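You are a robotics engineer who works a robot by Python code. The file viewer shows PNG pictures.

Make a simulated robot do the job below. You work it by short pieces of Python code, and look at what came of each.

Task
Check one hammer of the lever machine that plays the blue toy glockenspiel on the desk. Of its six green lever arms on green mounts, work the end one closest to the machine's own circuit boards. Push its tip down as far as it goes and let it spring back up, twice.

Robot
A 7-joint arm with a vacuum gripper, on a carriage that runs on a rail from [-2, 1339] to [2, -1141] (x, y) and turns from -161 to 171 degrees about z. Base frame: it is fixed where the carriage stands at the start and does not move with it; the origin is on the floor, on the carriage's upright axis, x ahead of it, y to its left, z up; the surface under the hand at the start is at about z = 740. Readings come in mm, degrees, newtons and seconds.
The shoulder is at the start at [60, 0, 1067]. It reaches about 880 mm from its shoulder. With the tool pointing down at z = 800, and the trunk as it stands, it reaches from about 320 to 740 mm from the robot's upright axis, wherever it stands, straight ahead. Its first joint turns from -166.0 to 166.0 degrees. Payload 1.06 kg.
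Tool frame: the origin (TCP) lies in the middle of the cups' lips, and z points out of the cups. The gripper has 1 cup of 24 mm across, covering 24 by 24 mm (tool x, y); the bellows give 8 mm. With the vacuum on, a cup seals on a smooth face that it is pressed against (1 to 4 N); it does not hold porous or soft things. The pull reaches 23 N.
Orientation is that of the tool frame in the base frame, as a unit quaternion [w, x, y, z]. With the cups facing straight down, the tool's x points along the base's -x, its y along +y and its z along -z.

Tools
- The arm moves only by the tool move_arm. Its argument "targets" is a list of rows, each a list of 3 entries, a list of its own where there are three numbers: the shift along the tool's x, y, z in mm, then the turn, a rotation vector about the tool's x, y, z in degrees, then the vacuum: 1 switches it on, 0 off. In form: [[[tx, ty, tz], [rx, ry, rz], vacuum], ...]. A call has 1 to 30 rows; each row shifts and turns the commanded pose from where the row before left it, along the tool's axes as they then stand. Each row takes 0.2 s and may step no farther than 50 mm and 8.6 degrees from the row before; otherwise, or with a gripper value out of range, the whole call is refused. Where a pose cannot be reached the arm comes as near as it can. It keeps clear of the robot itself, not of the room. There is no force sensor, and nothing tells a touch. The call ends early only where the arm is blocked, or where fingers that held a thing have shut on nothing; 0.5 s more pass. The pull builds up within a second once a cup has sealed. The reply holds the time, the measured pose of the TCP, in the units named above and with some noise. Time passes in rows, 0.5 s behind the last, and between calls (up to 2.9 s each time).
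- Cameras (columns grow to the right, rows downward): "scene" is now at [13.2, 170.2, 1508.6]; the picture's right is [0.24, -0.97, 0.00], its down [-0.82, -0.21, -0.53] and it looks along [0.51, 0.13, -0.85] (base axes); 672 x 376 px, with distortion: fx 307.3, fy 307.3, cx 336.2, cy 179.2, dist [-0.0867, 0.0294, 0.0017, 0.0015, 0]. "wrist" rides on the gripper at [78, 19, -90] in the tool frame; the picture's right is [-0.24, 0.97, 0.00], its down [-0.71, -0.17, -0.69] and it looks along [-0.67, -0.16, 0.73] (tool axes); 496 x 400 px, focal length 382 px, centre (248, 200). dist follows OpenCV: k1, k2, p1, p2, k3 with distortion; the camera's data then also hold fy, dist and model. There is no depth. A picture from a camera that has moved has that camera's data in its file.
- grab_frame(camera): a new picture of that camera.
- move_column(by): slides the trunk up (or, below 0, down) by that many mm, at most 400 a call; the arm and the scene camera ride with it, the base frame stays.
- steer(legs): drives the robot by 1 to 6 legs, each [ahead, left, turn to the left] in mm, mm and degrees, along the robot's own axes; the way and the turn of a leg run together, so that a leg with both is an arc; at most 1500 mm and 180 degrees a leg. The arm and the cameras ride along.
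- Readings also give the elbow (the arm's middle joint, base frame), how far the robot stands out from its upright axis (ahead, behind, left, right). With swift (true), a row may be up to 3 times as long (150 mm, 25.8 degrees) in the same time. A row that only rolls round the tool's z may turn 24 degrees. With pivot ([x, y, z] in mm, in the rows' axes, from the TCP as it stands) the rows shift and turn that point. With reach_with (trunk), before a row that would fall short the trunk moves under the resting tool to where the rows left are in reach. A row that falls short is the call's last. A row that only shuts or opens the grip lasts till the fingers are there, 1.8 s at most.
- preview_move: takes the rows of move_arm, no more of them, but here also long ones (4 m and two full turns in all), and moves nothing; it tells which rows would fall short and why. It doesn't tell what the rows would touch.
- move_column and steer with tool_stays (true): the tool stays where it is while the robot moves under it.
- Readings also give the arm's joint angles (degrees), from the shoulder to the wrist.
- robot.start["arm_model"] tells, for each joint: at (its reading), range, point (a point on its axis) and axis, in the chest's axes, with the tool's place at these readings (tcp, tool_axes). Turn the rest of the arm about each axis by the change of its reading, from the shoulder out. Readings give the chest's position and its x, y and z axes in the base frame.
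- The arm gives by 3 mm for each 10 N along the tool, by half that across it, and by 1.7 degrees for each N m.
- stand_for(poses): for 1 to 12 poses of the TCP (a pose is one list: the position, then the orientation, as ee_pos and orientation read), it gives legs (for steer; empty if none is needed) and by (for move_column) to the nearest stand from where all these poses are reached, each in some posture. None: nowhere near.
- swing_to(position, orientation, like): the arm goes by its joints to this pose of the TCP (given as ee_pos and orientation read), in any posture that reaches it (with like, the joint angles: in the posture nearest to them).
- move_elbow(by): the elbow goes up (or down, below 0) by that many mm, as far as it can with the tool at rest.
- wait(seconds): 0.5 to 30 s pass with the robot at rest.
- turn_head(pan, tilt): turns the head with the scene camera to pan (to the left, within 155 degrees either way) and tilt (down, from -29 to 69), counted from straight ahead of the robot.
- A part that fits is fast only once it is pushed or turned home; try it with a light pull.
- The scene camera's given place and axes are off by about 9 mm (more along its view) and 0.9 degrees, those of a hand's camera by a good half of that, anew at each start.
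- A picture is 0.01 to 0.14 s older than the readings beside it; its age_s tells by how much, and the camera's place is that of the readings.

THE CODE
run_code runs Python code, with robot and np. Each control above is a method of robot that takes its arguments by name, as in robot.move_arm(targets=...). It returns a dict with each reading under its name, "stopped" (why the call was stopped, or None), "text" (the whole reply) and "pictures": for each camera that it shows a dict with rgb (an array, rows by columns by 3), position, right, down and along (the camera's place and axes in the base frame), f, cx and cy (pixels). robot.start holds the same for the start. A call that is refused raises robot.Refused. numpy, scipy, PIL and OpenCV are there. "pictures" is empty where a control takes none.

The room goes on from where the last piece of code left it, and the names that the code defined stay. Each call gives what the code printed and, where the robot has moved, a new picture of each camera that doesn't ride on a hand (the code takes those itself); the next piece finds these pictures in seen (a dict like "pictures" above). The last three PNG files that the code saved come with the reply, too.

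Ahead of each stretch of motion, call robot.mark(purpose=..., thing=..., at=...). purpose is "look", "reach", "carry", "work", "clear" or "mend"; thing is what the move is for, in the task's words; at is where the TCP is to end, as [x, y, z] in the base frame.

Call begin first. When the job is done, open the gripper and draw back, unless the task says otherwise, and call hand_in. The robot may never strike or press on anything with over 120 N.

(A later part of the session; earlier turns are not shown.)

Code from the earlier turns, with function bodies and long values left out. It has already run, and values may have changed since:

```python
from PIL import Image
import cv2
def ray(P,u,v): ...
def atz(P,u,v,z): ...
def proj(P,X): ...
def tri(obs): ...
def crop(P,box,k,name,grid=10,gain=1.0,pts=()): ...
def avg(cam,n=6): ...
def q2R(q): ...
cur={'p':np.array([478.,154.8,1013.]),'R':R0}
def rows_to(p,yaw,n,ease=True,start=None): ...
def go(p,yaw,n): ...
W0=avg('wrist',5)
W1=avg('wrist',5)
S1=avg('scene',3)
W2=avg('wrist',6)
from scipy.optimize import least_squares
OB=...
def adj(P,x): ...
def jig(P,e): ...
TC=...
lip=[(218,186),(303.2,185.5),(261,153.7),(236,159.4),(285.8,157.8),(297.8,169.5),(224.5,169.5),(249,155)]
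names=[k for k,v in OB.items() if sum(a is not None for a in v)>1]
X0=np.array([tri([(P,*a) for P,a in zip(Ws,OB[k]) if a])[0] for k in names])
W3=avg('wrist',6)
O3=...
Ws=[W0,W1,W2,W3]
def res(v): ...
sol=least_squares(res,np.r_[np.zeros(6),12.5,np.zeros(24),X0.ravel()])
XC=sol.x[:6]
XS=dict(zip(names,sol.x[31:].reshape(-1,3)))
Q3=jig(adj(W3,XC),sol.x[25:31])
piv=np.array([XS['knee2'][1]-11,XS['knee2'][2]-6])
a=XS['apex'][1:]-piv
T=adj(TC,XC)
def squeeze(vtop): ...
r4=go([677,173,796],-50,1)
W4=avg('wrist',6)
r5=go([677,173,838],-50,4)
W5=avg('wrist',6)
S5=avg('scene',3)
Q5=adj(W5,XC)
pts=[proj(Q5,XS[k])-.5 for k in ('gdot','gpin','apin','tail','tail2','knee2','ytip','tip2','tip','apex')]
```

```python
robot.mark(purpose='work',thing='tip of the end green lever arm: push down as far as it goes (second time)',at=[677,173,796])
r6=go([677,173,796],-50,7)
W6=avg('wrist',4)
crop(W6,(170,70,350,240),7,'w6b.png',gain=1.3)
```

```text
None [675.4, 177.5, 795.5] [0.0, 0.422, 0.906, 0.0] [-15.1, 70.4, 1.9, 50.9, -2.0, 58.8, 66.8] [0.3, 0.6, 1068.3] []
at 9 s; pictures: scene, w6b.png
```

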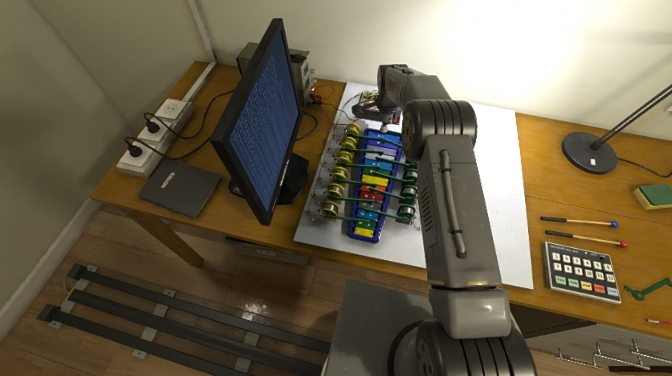

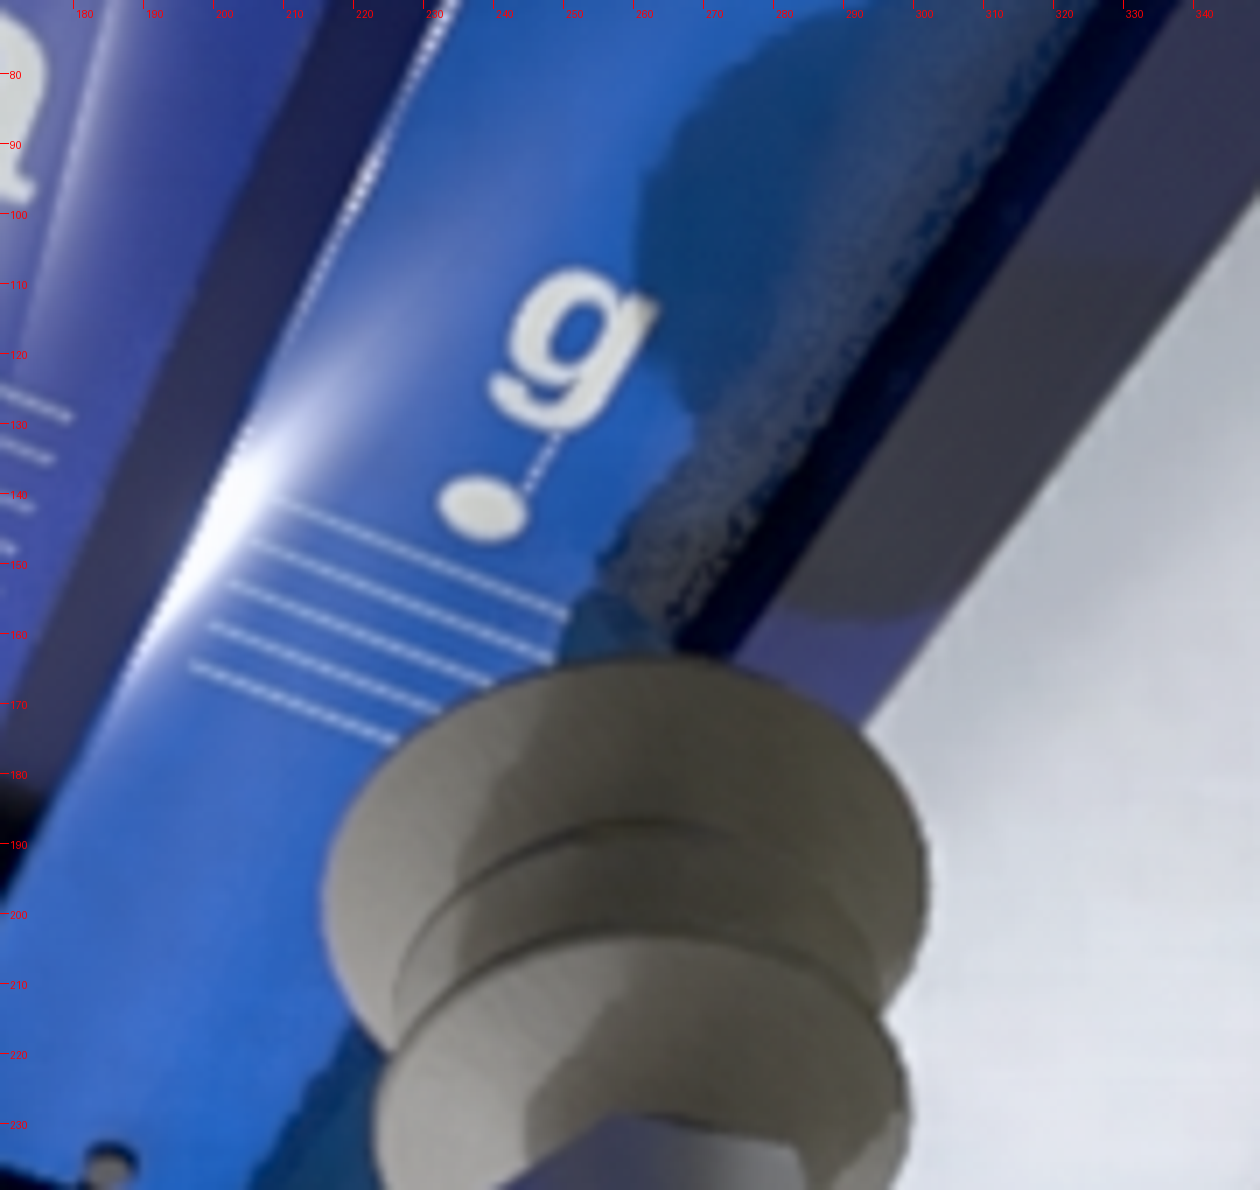

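```python
print(r4['text']);print(r5['text']);print(r6['text'])
print({k:v for k,v in W6.items() if k!='rgb'})
W6b=avg('wrist',8)
print({k:v for k,v in W6b.items() if k!='rgb'})
crop(W6b,(0,0,496,400),3,'w6.png',grid=20,gain=1.3)
crop(W4,(0,0,496,400),3,'w4.png',grid=20,gain=1.3)
crop(W6b,(235,130,290,180),18,'w6c.png',gain=1.8,grid=5)
```

```text
clock: 6.4
ee_pos: [677.9, 172.8, 796.0]
orientation: [0.0, 0.424, 0.906, 0.001]
joint angles: [-14.7, 70.6, 2.2, 50.5, -2.3, 58.9, 66.7]
elbow: [374.0, 85.6, 1141.6]
joints allow a turn about the tool's z of: [120.0, -260.0]
trunk travel left (down, up): [-474.0, 116.0]
robot x, y, heading: [-0.2, 3.4, 0.1]
stands out: [729.0, 223.0, 1550.0, 1351.0]
chest position: [0.4, -0.7, 1067.0]
chest axes: [[1.0, -0.0001, 0.0001], [0.0001, 1.0, 0.0], [-0.0001, 0.0, 1.0]]
head pan, tilt: [14.0, 58.2]
clock: 7.6
ee_pos: [675.8, 172.6, 836.4]
orientation: [-0.001, 0.424, 0.906, 0.0]
joint angles: [-14.5, 65.8, 2.1, 52.9, -2.1, 61.4, 66.5]
elbow: [368.1, 81.7, 1170.2]
joints allow a turn about the tool's z of: [120.0, -260.0]
trunk travel left (down, up): [-474.0, 116.0]
robot x, y, heading: [-0.2, 3.4, 0.1]
stands out: [727.0, 223.0, 1550.0, 1351.0]
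chest position: [0.6, -0.7, 1067.0]
chest axes: [[1.0, 0.0, -0.0001], [0.0, 1.0, 0.0], [0.0001, 0.0, 1.0]]
head pan, tilt: [14.0, 58.2]
clock: 9.2
ee_pos: [675.4, 177.5, 795.5]
orientation: [0.0, 0.422, 0.906, 0.0]
joint angles: [-15.1, 70.4, 1.9, 50.9, -2.0, 58.8, 66.8]
elbow: [374.6, 85.7, 1143.1]
joints allow a turn about the tool's z of: [120.0, -260.0]
trunk travel left (down, up): [-474.0, 116.0]
robot x, y, heading: [-0.2, 3.5, 0.1]
stands out: [727.0, 223.0, 1549.0, 1351.0]
chest position: [0.3, 0.6, 1068.3]
chest axes: [[1.0, 0.0004, 0.0001], [-0.0004, 1.0, -0.0006], [-0.0001, 0.0006, 1.0]]
head pan, tilt: [14.0, 58.2]
{'position': array([639.4, 250. , 887.9]), 'right': array([8.952e-01, 4.458e-01, 2.000e-04]), 'down': array([ 0.3245, -0.6518,  0.6854]), 'along': array([ 0.3057, -0.6135, -0.7282]), 'f': 381.7, 'cx': 248.0, 'cy': 200.0, 'age_s': 0.118}
{'position': array([639.4, 250. , 887.9]), 'right': array([8.952e-01, 4.458e-01, 2.000e-04]), 'down': array([ 0.3245, -0.6518,  0.6854]), 'along': array([ 0.3057, -0.6135, -0.7282]), 'f': 381.7, 'cx': 248.0, 'cy': 200.0, 'age_s': 0.118}
at 9 s; pictures: w6.png, w4.png, w6c.png
```

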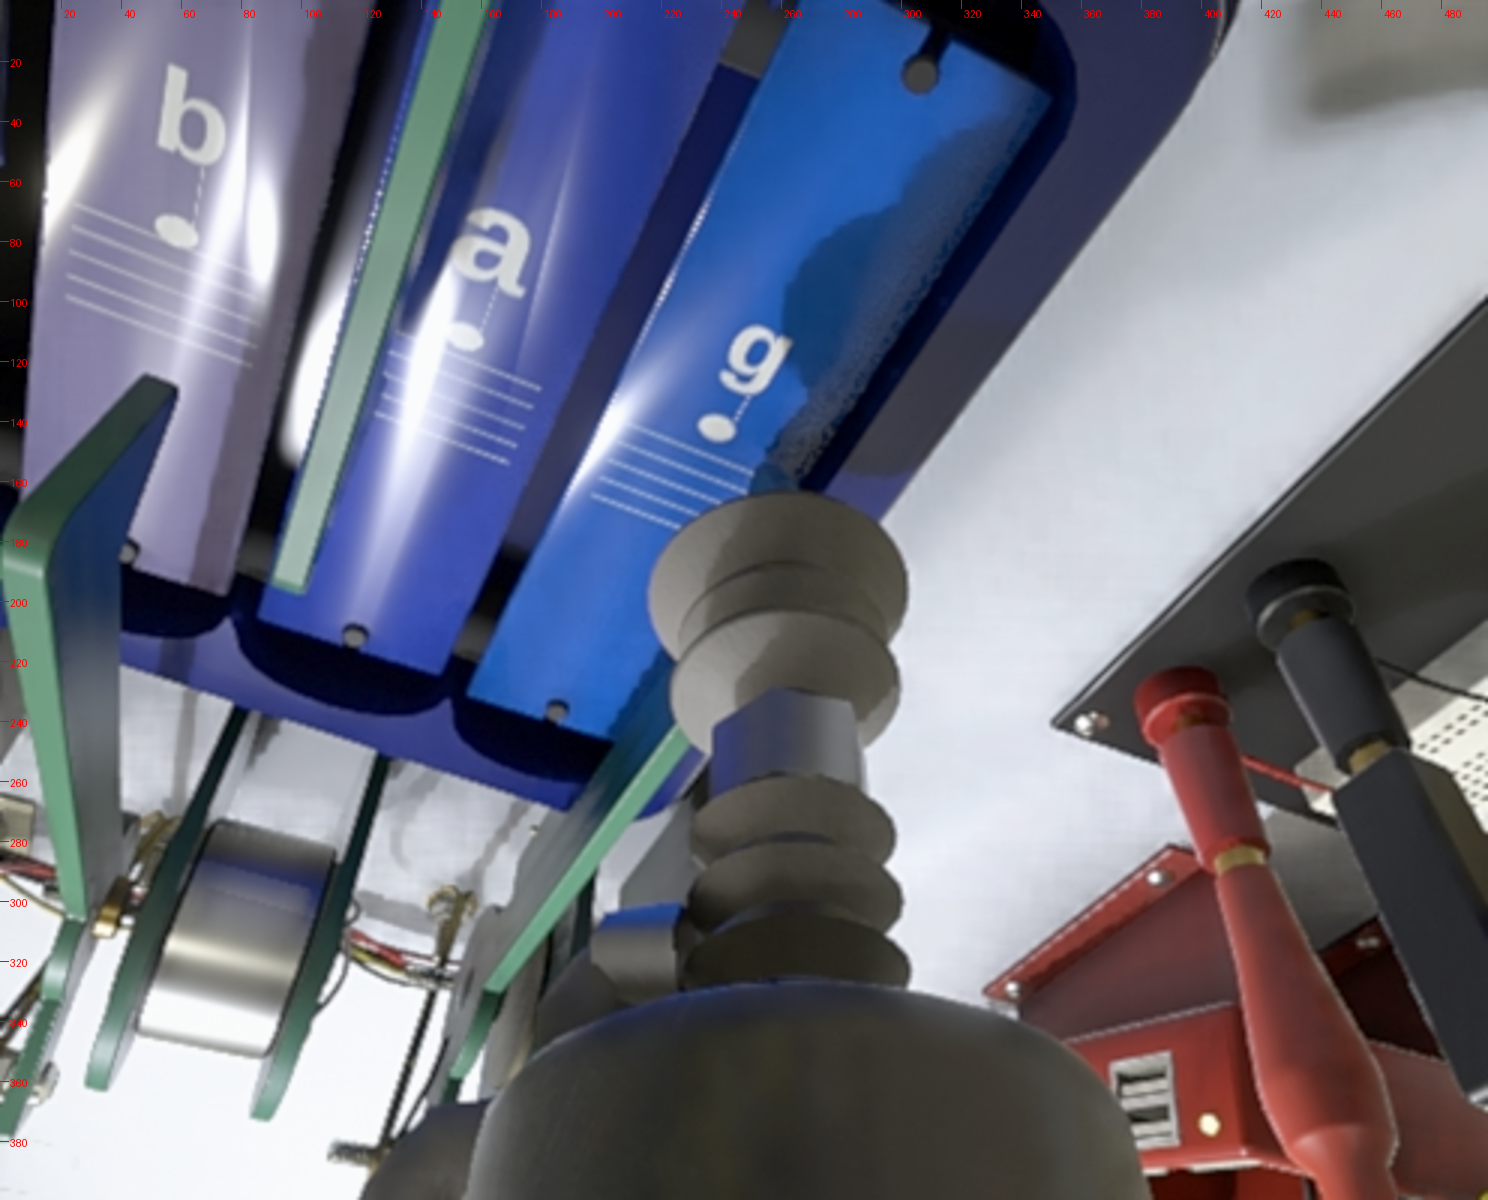

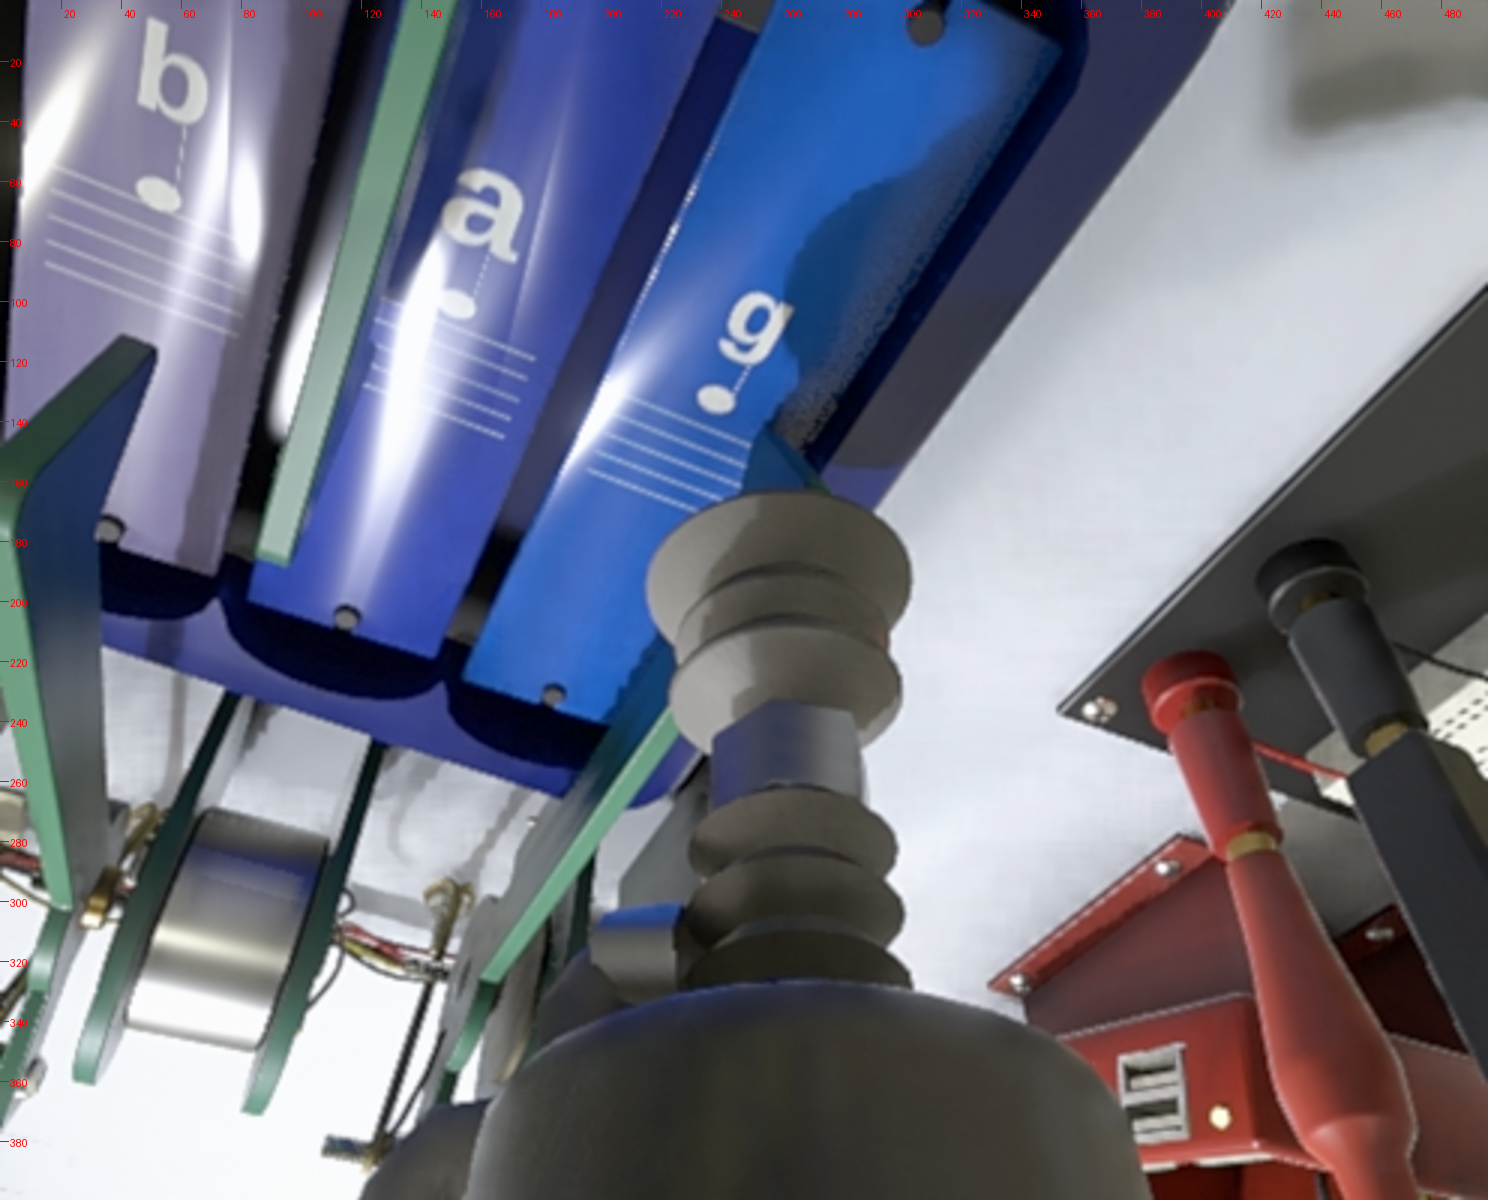

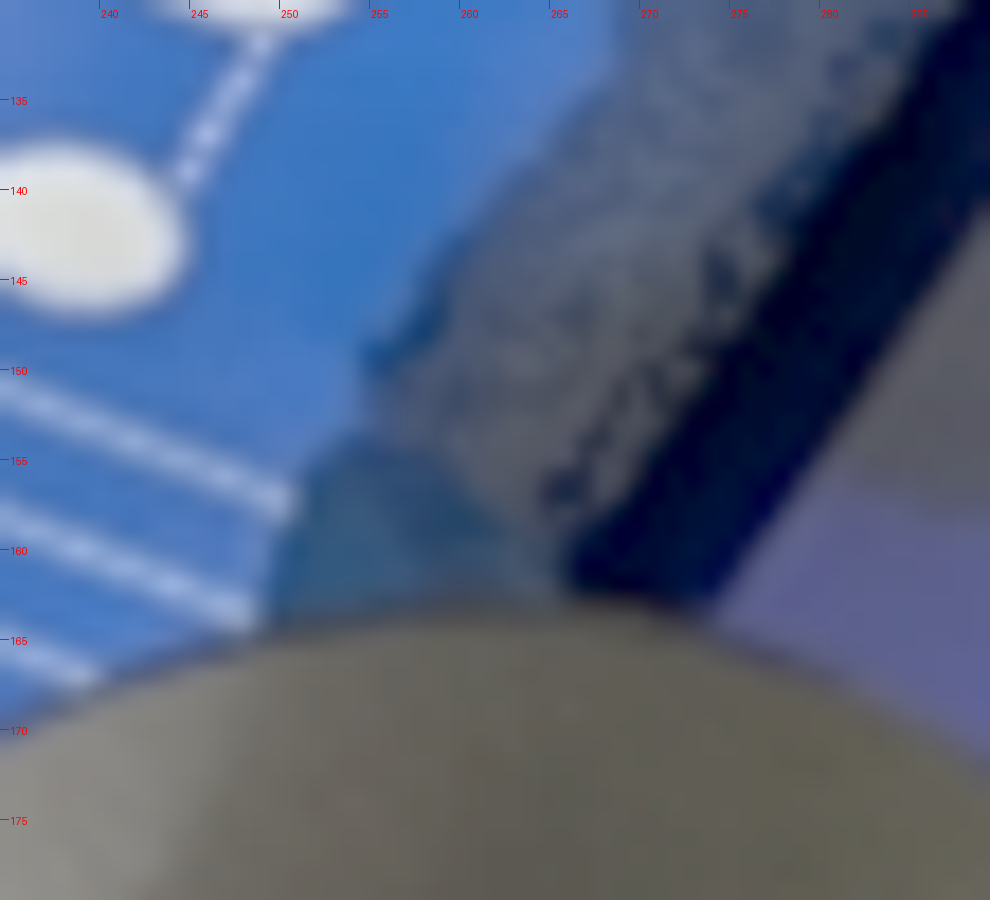

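```python
r7=robot.wait(seconds=0.5);print(r7['text'])
W7=avg('wrist',6)
print({k:v for k,v in W7.items() if k!='rgb'})
crop(W7,(170,70,350,240),7,'w7b.png',gain=1.3)
crop(W7,(0,0,496,400),3,'w7.png',grid=20,gain=1.3)
```

```text
clock: 9.7
ee_pos: [675.4, 177.3, 795.5]
orientation: [0.0, 0.423, 0.906, 0.0]
joint angles: [-15.2, 70.4, 1.8, 50.9, -2.0, 58.7, 66.8]
elbow: [374.6, 85.7, 1143.1]
trunk travel left (down, up): [-474.0, 116.0]
robot x, y, heading: [-0.2, 3.4, 0.1]
stands out: [727.0, 223.0, 1549.0, 1351.0]
chest position: [0.3, 0.5, 1068.3]
chest axes: [[1.0, 0.0001, 0.0001], [-0.0001, 1.0, -0.0006], [-0.0001, 0.0006, 1.0]]
head pan, tilt: [14.0, 58.2]
{'position': array([639.4, 249.9, 887.9]), 'right': array([8.951e-01, 4.458e-01, 2.000e-04]), 'down': array([ 0.3244, -0.6515,  0.6858]), 'along': array([ 0.3059, -0.6138, -0.7278]), 'f': 381.7, 'cx': 248.0, 'cy': 200.0, 'age_s': 0.127}
at 10 s; pictures: scene, w7b.png, w7.png
```

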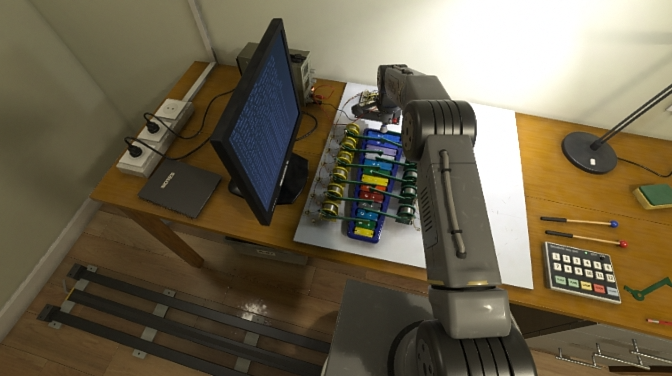

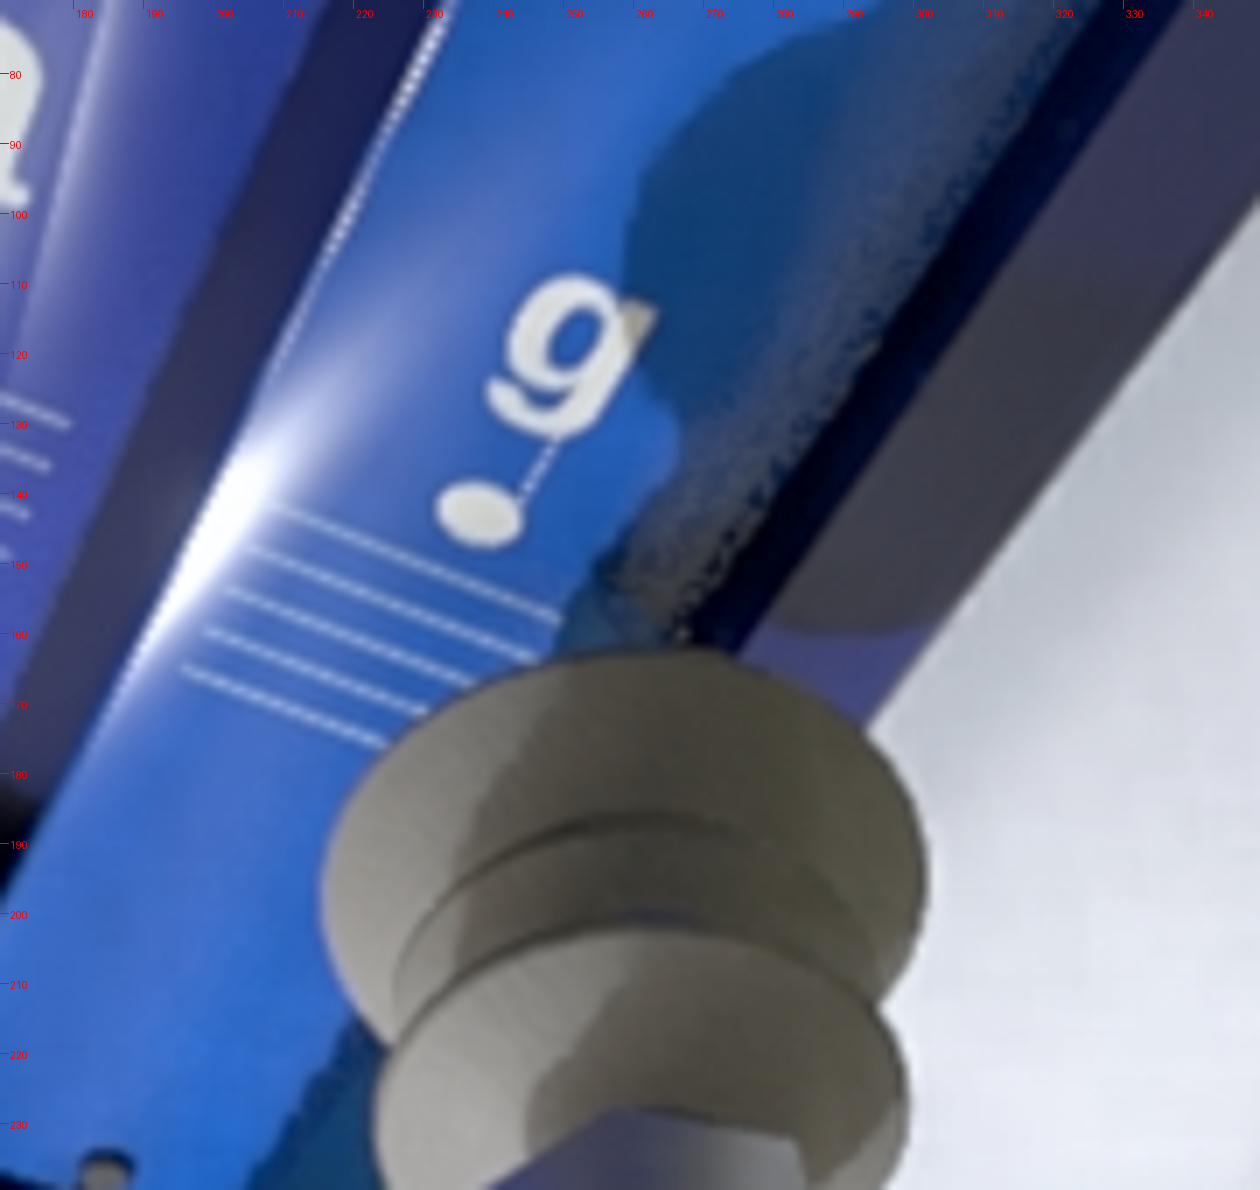

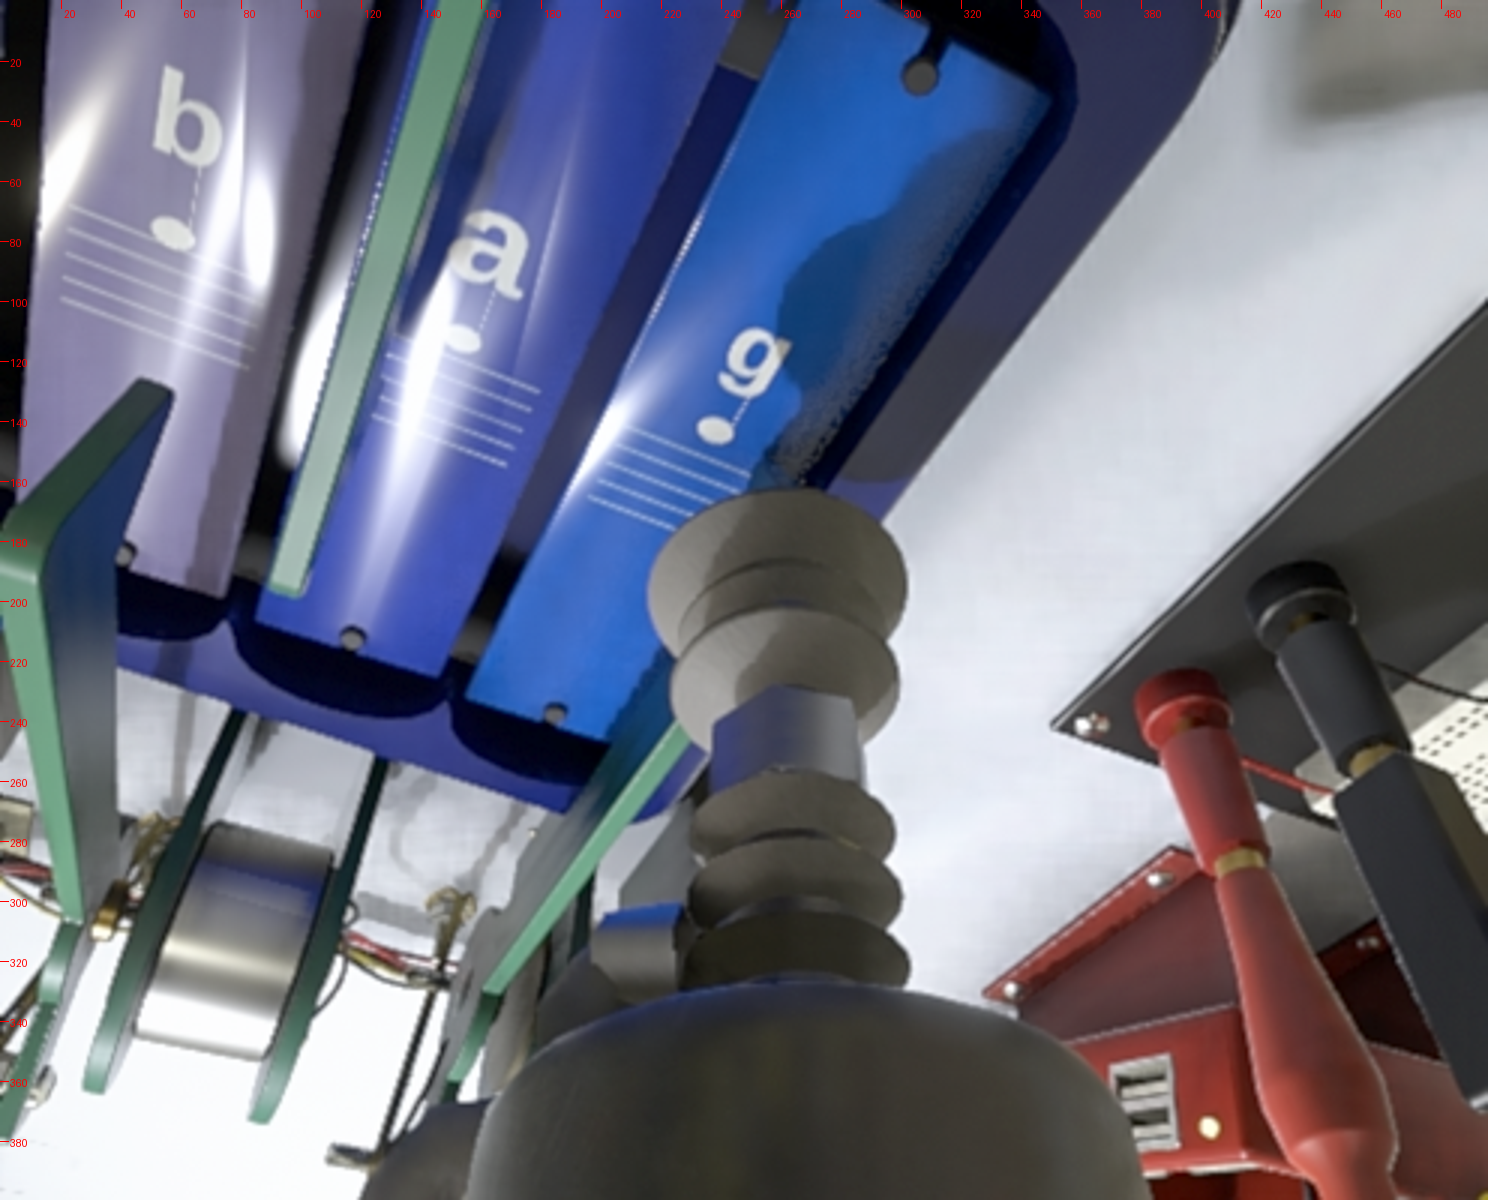

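```python
def align(A,B):
    a=cv2.cvtColor(A['rgb'],cv2.COLOR_RGB2GRAY).astype(np.float32);b=cv2.cvtColor(B['rgb'],cv2.COLOR_RGB2GRAY).astype(np.float32)
    Qa,Qb=adj(A,XC),adj(B,XC)
    X=[[620,130,777],[680,130,777],[680,215,777],[620,215,777]]
    H=cv2.getPerspectiveTransform(np.float32([proj(Qa,x) for x in X]),np.float32([proj(Qb,x) for x in X])).astype(np.float32)
    m=np.zeros(a.shape,np.uint8)
    for X_,r in ((XS['gdot'],11),(XS['gO'],12),(XS['gpin'],14),(XS['gpin2'],16),(XS['apin'],14),(XS['bdot'],14),([665,166,777],10),([640,175,777],14),([640,186,777],14)):
        cv2.circle(m,tuple(int(v) for v in proj(Qb,X_)),r,255,-1)
    cc,H=cv2.findTransformECC(a,b,H,cv2.MOTION_HOMOGRAPHY,(3,200,1e-7),m,3)
    print(cc)
    return cv2.warpPerspective(B['rgb'],H,(496,400),flags=cv2.INTER_CUBIC|cv2.WARP_INVERSE_MAP)
ims=[align(W4,W3),W4['rgb'],align(W4,W6b),align(W4,W7)]
t=[cv2.resize(np.clip((i[125:160,235:275].astype(float)-10)*1.7,0,255).astype(np.uint8),None,fx=16,fy=16,interpolation=cv2.INTER_CUBIC) for i in ims]
for i in t:
    for y in range(0,560,80):
        for x in range(0,640,80): cv2.circle(i,(x,y),2,(255,0,0),-1)
Image.fromarray(np.vstack([np.hstack(t[:2]),np.hstack(t[2:])])).save('cmp.png')
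```

```text
0.9978584552044283
0.9942668144178454
0.9932023629391727
at 10 s; pictures: cmp.png
```

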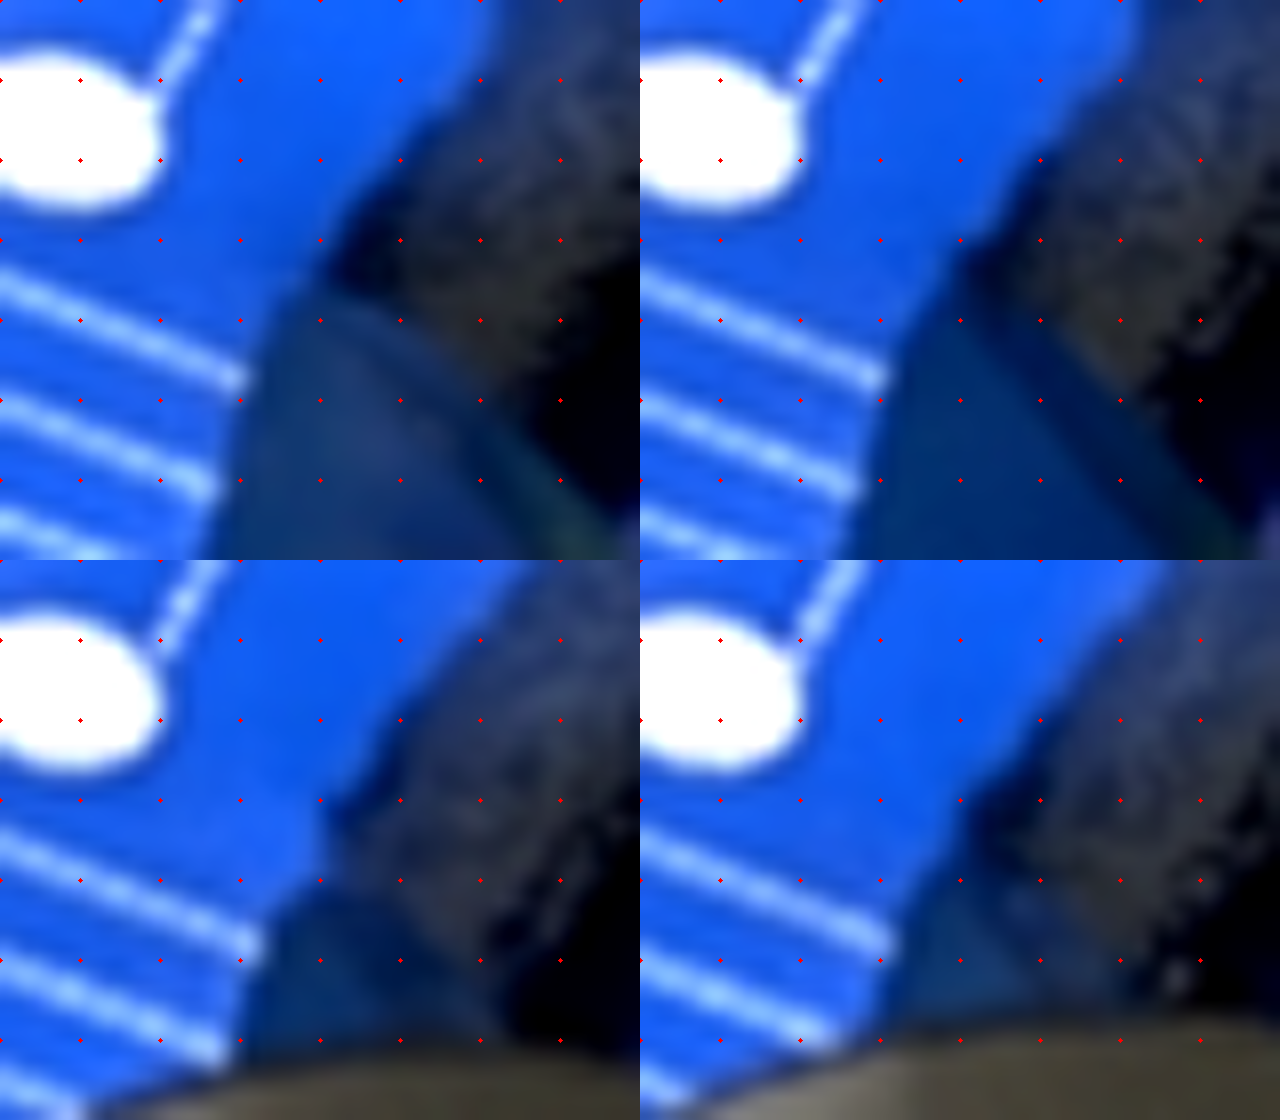

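```python
robot.mark(purpose='work',thing='tip of the end green lever arm: push down as far as it goes (second time)',at=[677,173,794])
r8=go([677,173,794],-50,1)
W8=avg('wrist',6)
crop(W8,(170,70,350,240),7,'w8b.png',gain=1.3)
ims=[W4['rgb'],align(W4,W8)]
t=[cv2.resize(np.clip((i[125:160,235:275].astype(float)-10)*1.7,0,255).astype(np.uint8),None,fx=16,fy=16,interpolation=cv2.INTER_CUBIC) for i in ims]
for i in t:
    for y in range(0,560,80):
        for x in range(0,640,80): cv2.circle(i,(x,y),2,(255,0,0),-1)
Image.fromarray(np.hstack(t)).save('cmp.png')
```

```text
None [676.7, 176.7, 795.2] [0.0, 0.423, 0.906, 0.0] [-15.2, 70.5, 1.8, 50.9, -2.0, 58.7, 66.8] [0.2, 0.5, 1068.3] []
0.9917896725411638
at 10 s; pictures: scene, w8b.png, cmp.png
```

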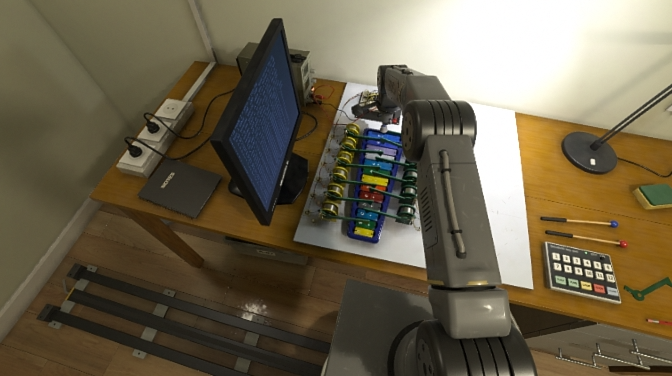

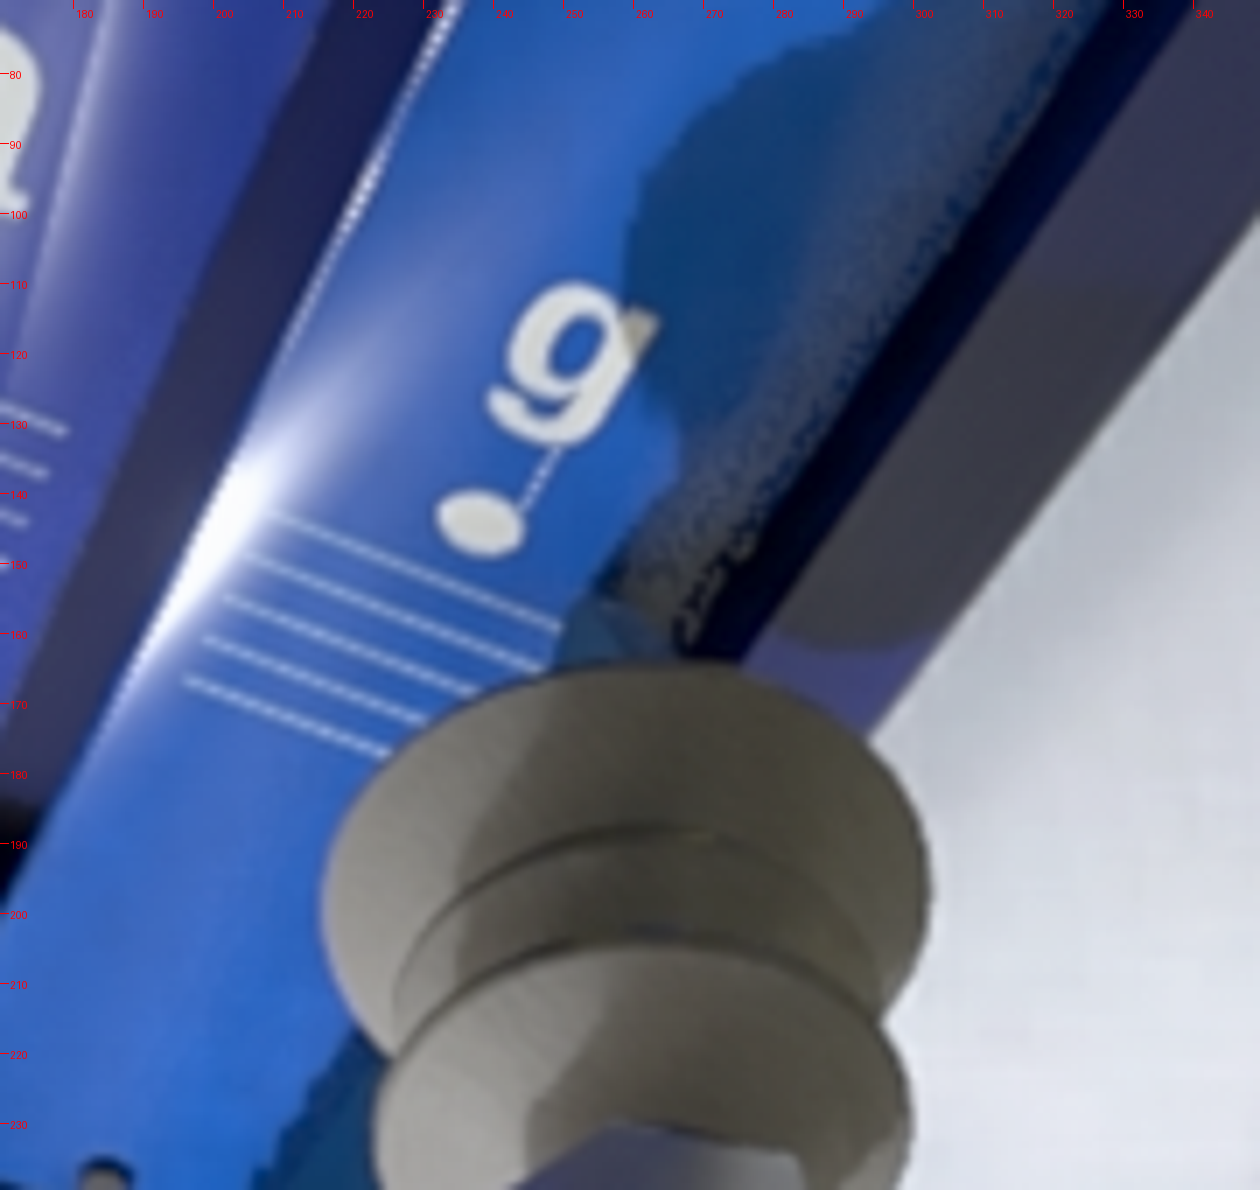

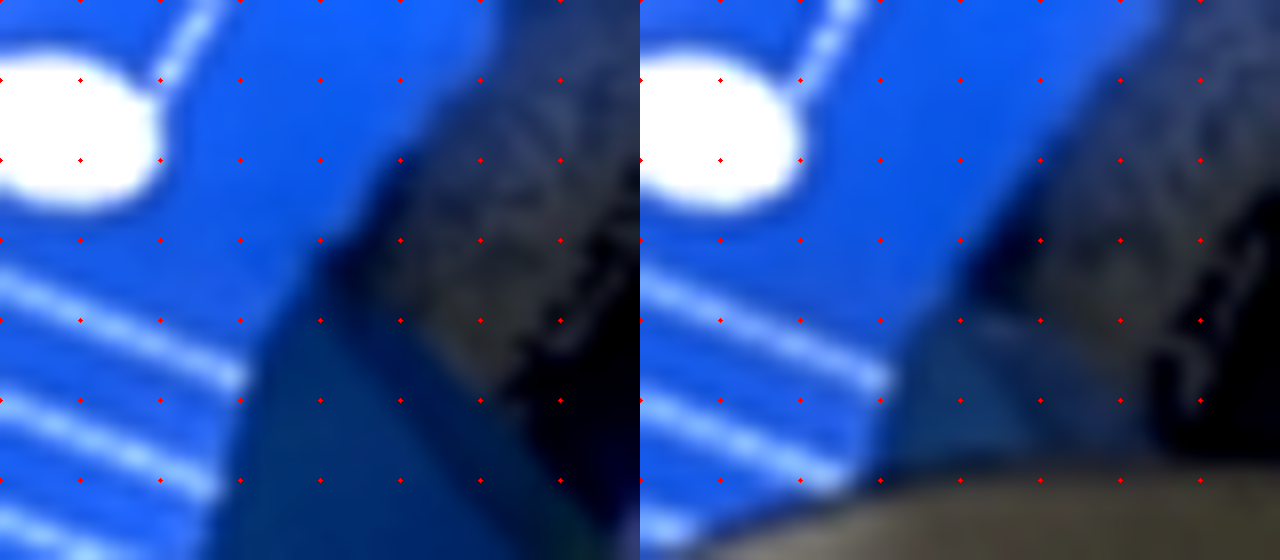

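```python
robot.mark(purpose='clear',thing='tip of the end green lever arm: let it spring back up (second time) and draw back',at=[640,173,940])
path=[[677,173,802],[677,173,820],[676,173,845],[670,173,873],[660,173,900],[650,173,921],[643,173,935],[640,173,940]]
rows=[];st=dict(cur)
for p in path:
    r_,st=rows_to(p,-50,1,start=st);rows+=r_
r9=robot.move_arm(targets=rows);cur.update(st);print(r9['stopped'],r9['text'])
W9=avg('wrist',4);S9=avg('scene',3)
Q9=adj(W9,XC)
pts=[proj(Q9,XS[k])-.5 for k in ('gdot','gpin','apin','tail','tail2','knee2','ytip','tip2','tip','apex','redgold','led','bbcorner')]
crop(W9,(0,0,496,400),3,'w9.png',grid=20,gain=1.3,pts=pts)
Image.fromarray(np.hstack([S1['rgb'][70:260,290:460],S9['rgb'][70:260,290:460]])).resize((340*4,190*4),Image.LANCZOS).save('s9.png')
```

```text
None clock: 12.3
ee_pos: [639.5, 171.0, 937.8]
orientation: [-0.001, 0.423, 0.906, 0.002]
joint angles: [-15.5, 49.3, 1.7, 66.6, -1.3, 64.1, 67.3]
elbow: [323.6, 71.1, 1256.8]
joints allow a turn about the tool's z of: [120.0, -260.0]
trunk travel left (down, up): [-474.0, 116.0]
robot x, y, heading: [-0.2, 3.4, 0.1]
stands out: [689.0, 223.0, 1550.0, 1351.0]
chest position: [-0.7, 0.5, 1067.2]
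chest axes: [[1.0, 0.0, -0.0001], [0.0, 1.0, 0.0], [0.0001, 0.0, 1.0]]
head pan, tilt: [14.0, 58.2]
at 12 s; pictures: scene, w9.png, s9.png
```

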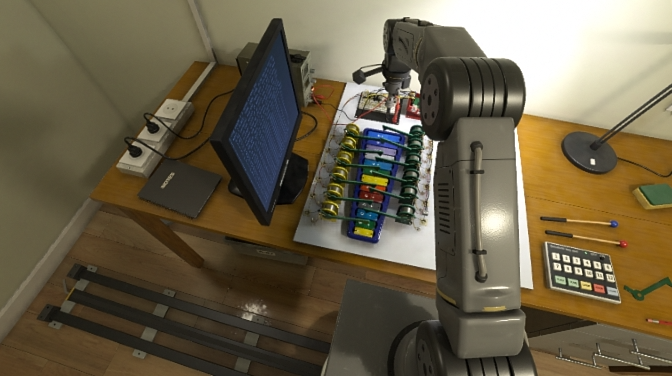

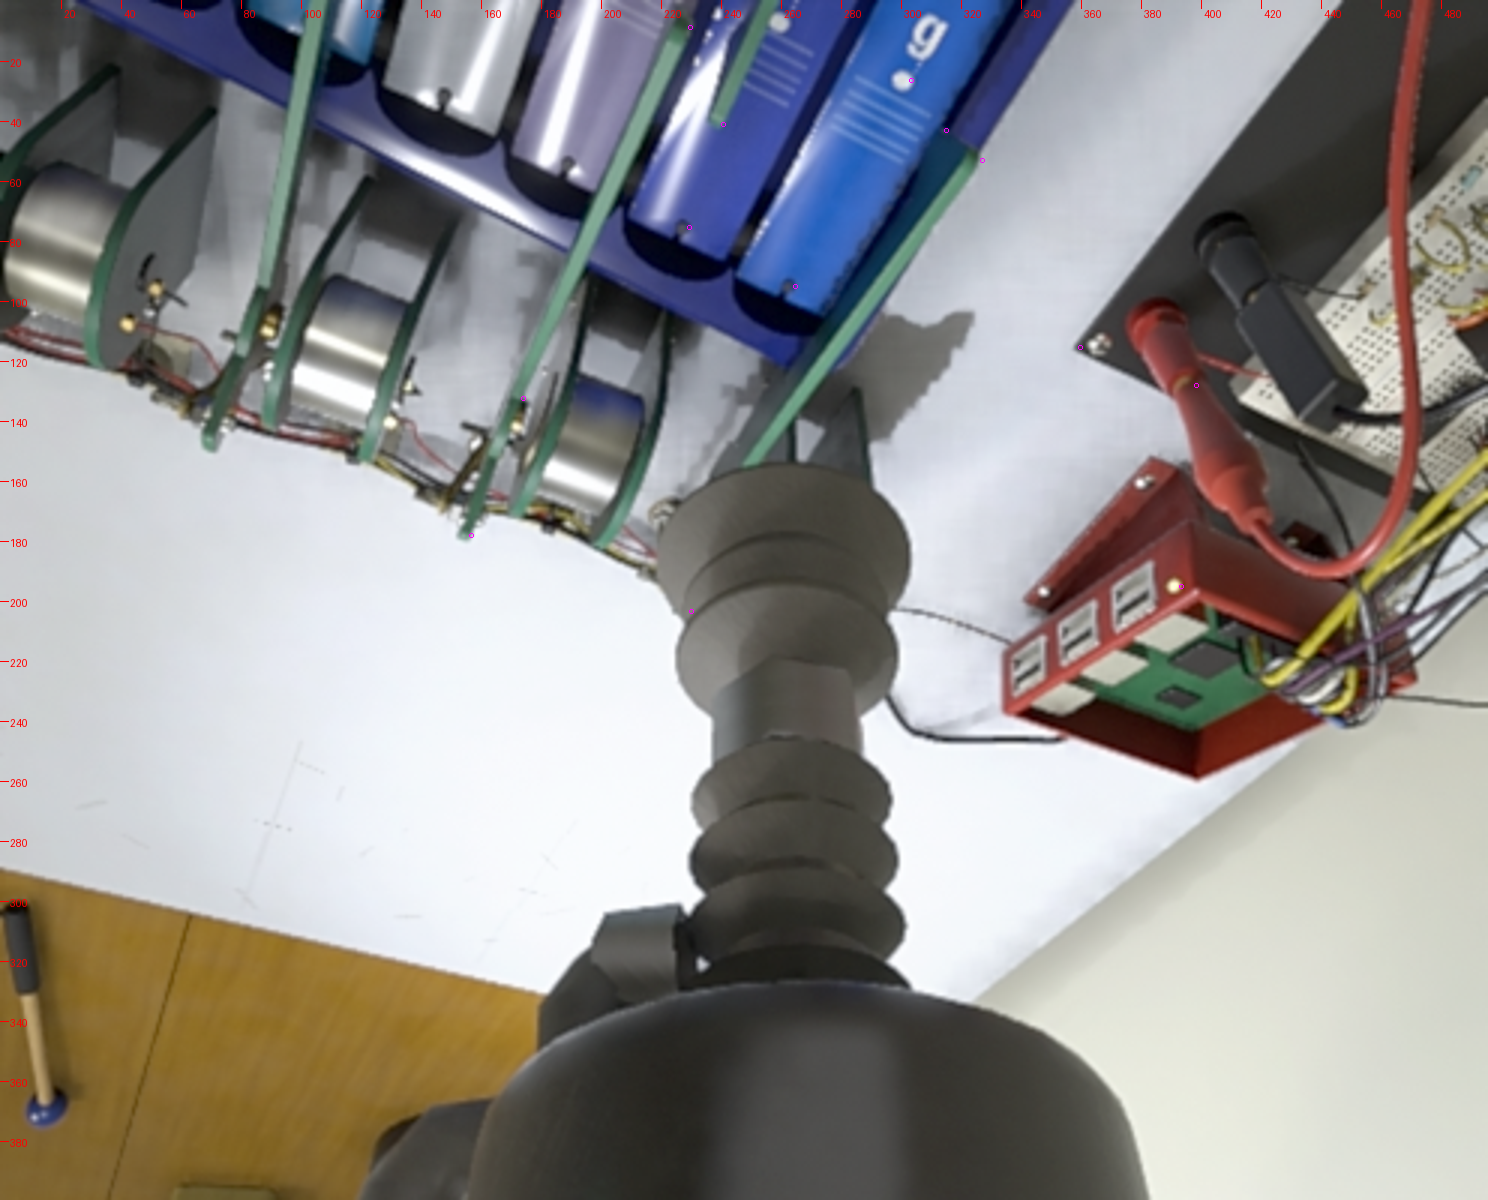

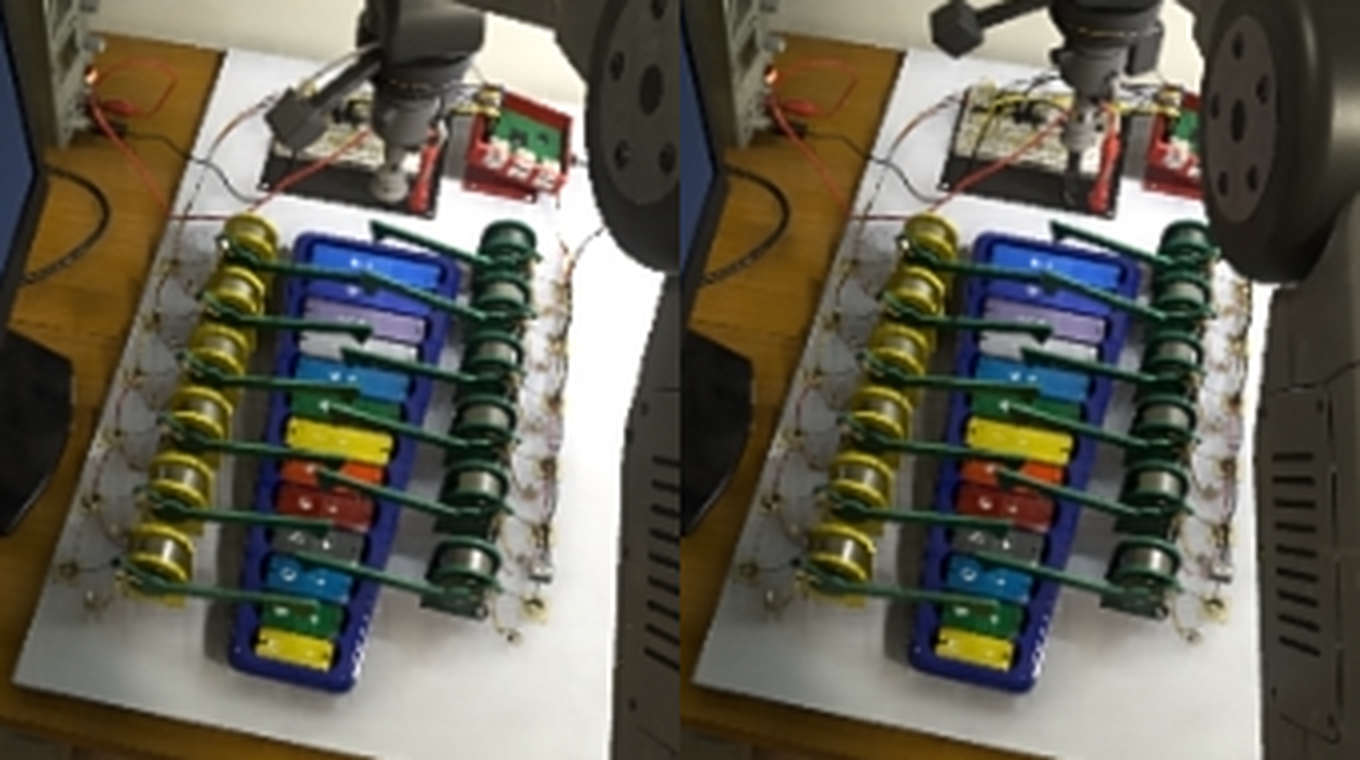

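Request:
hand_in()

```text
Handed in.
```

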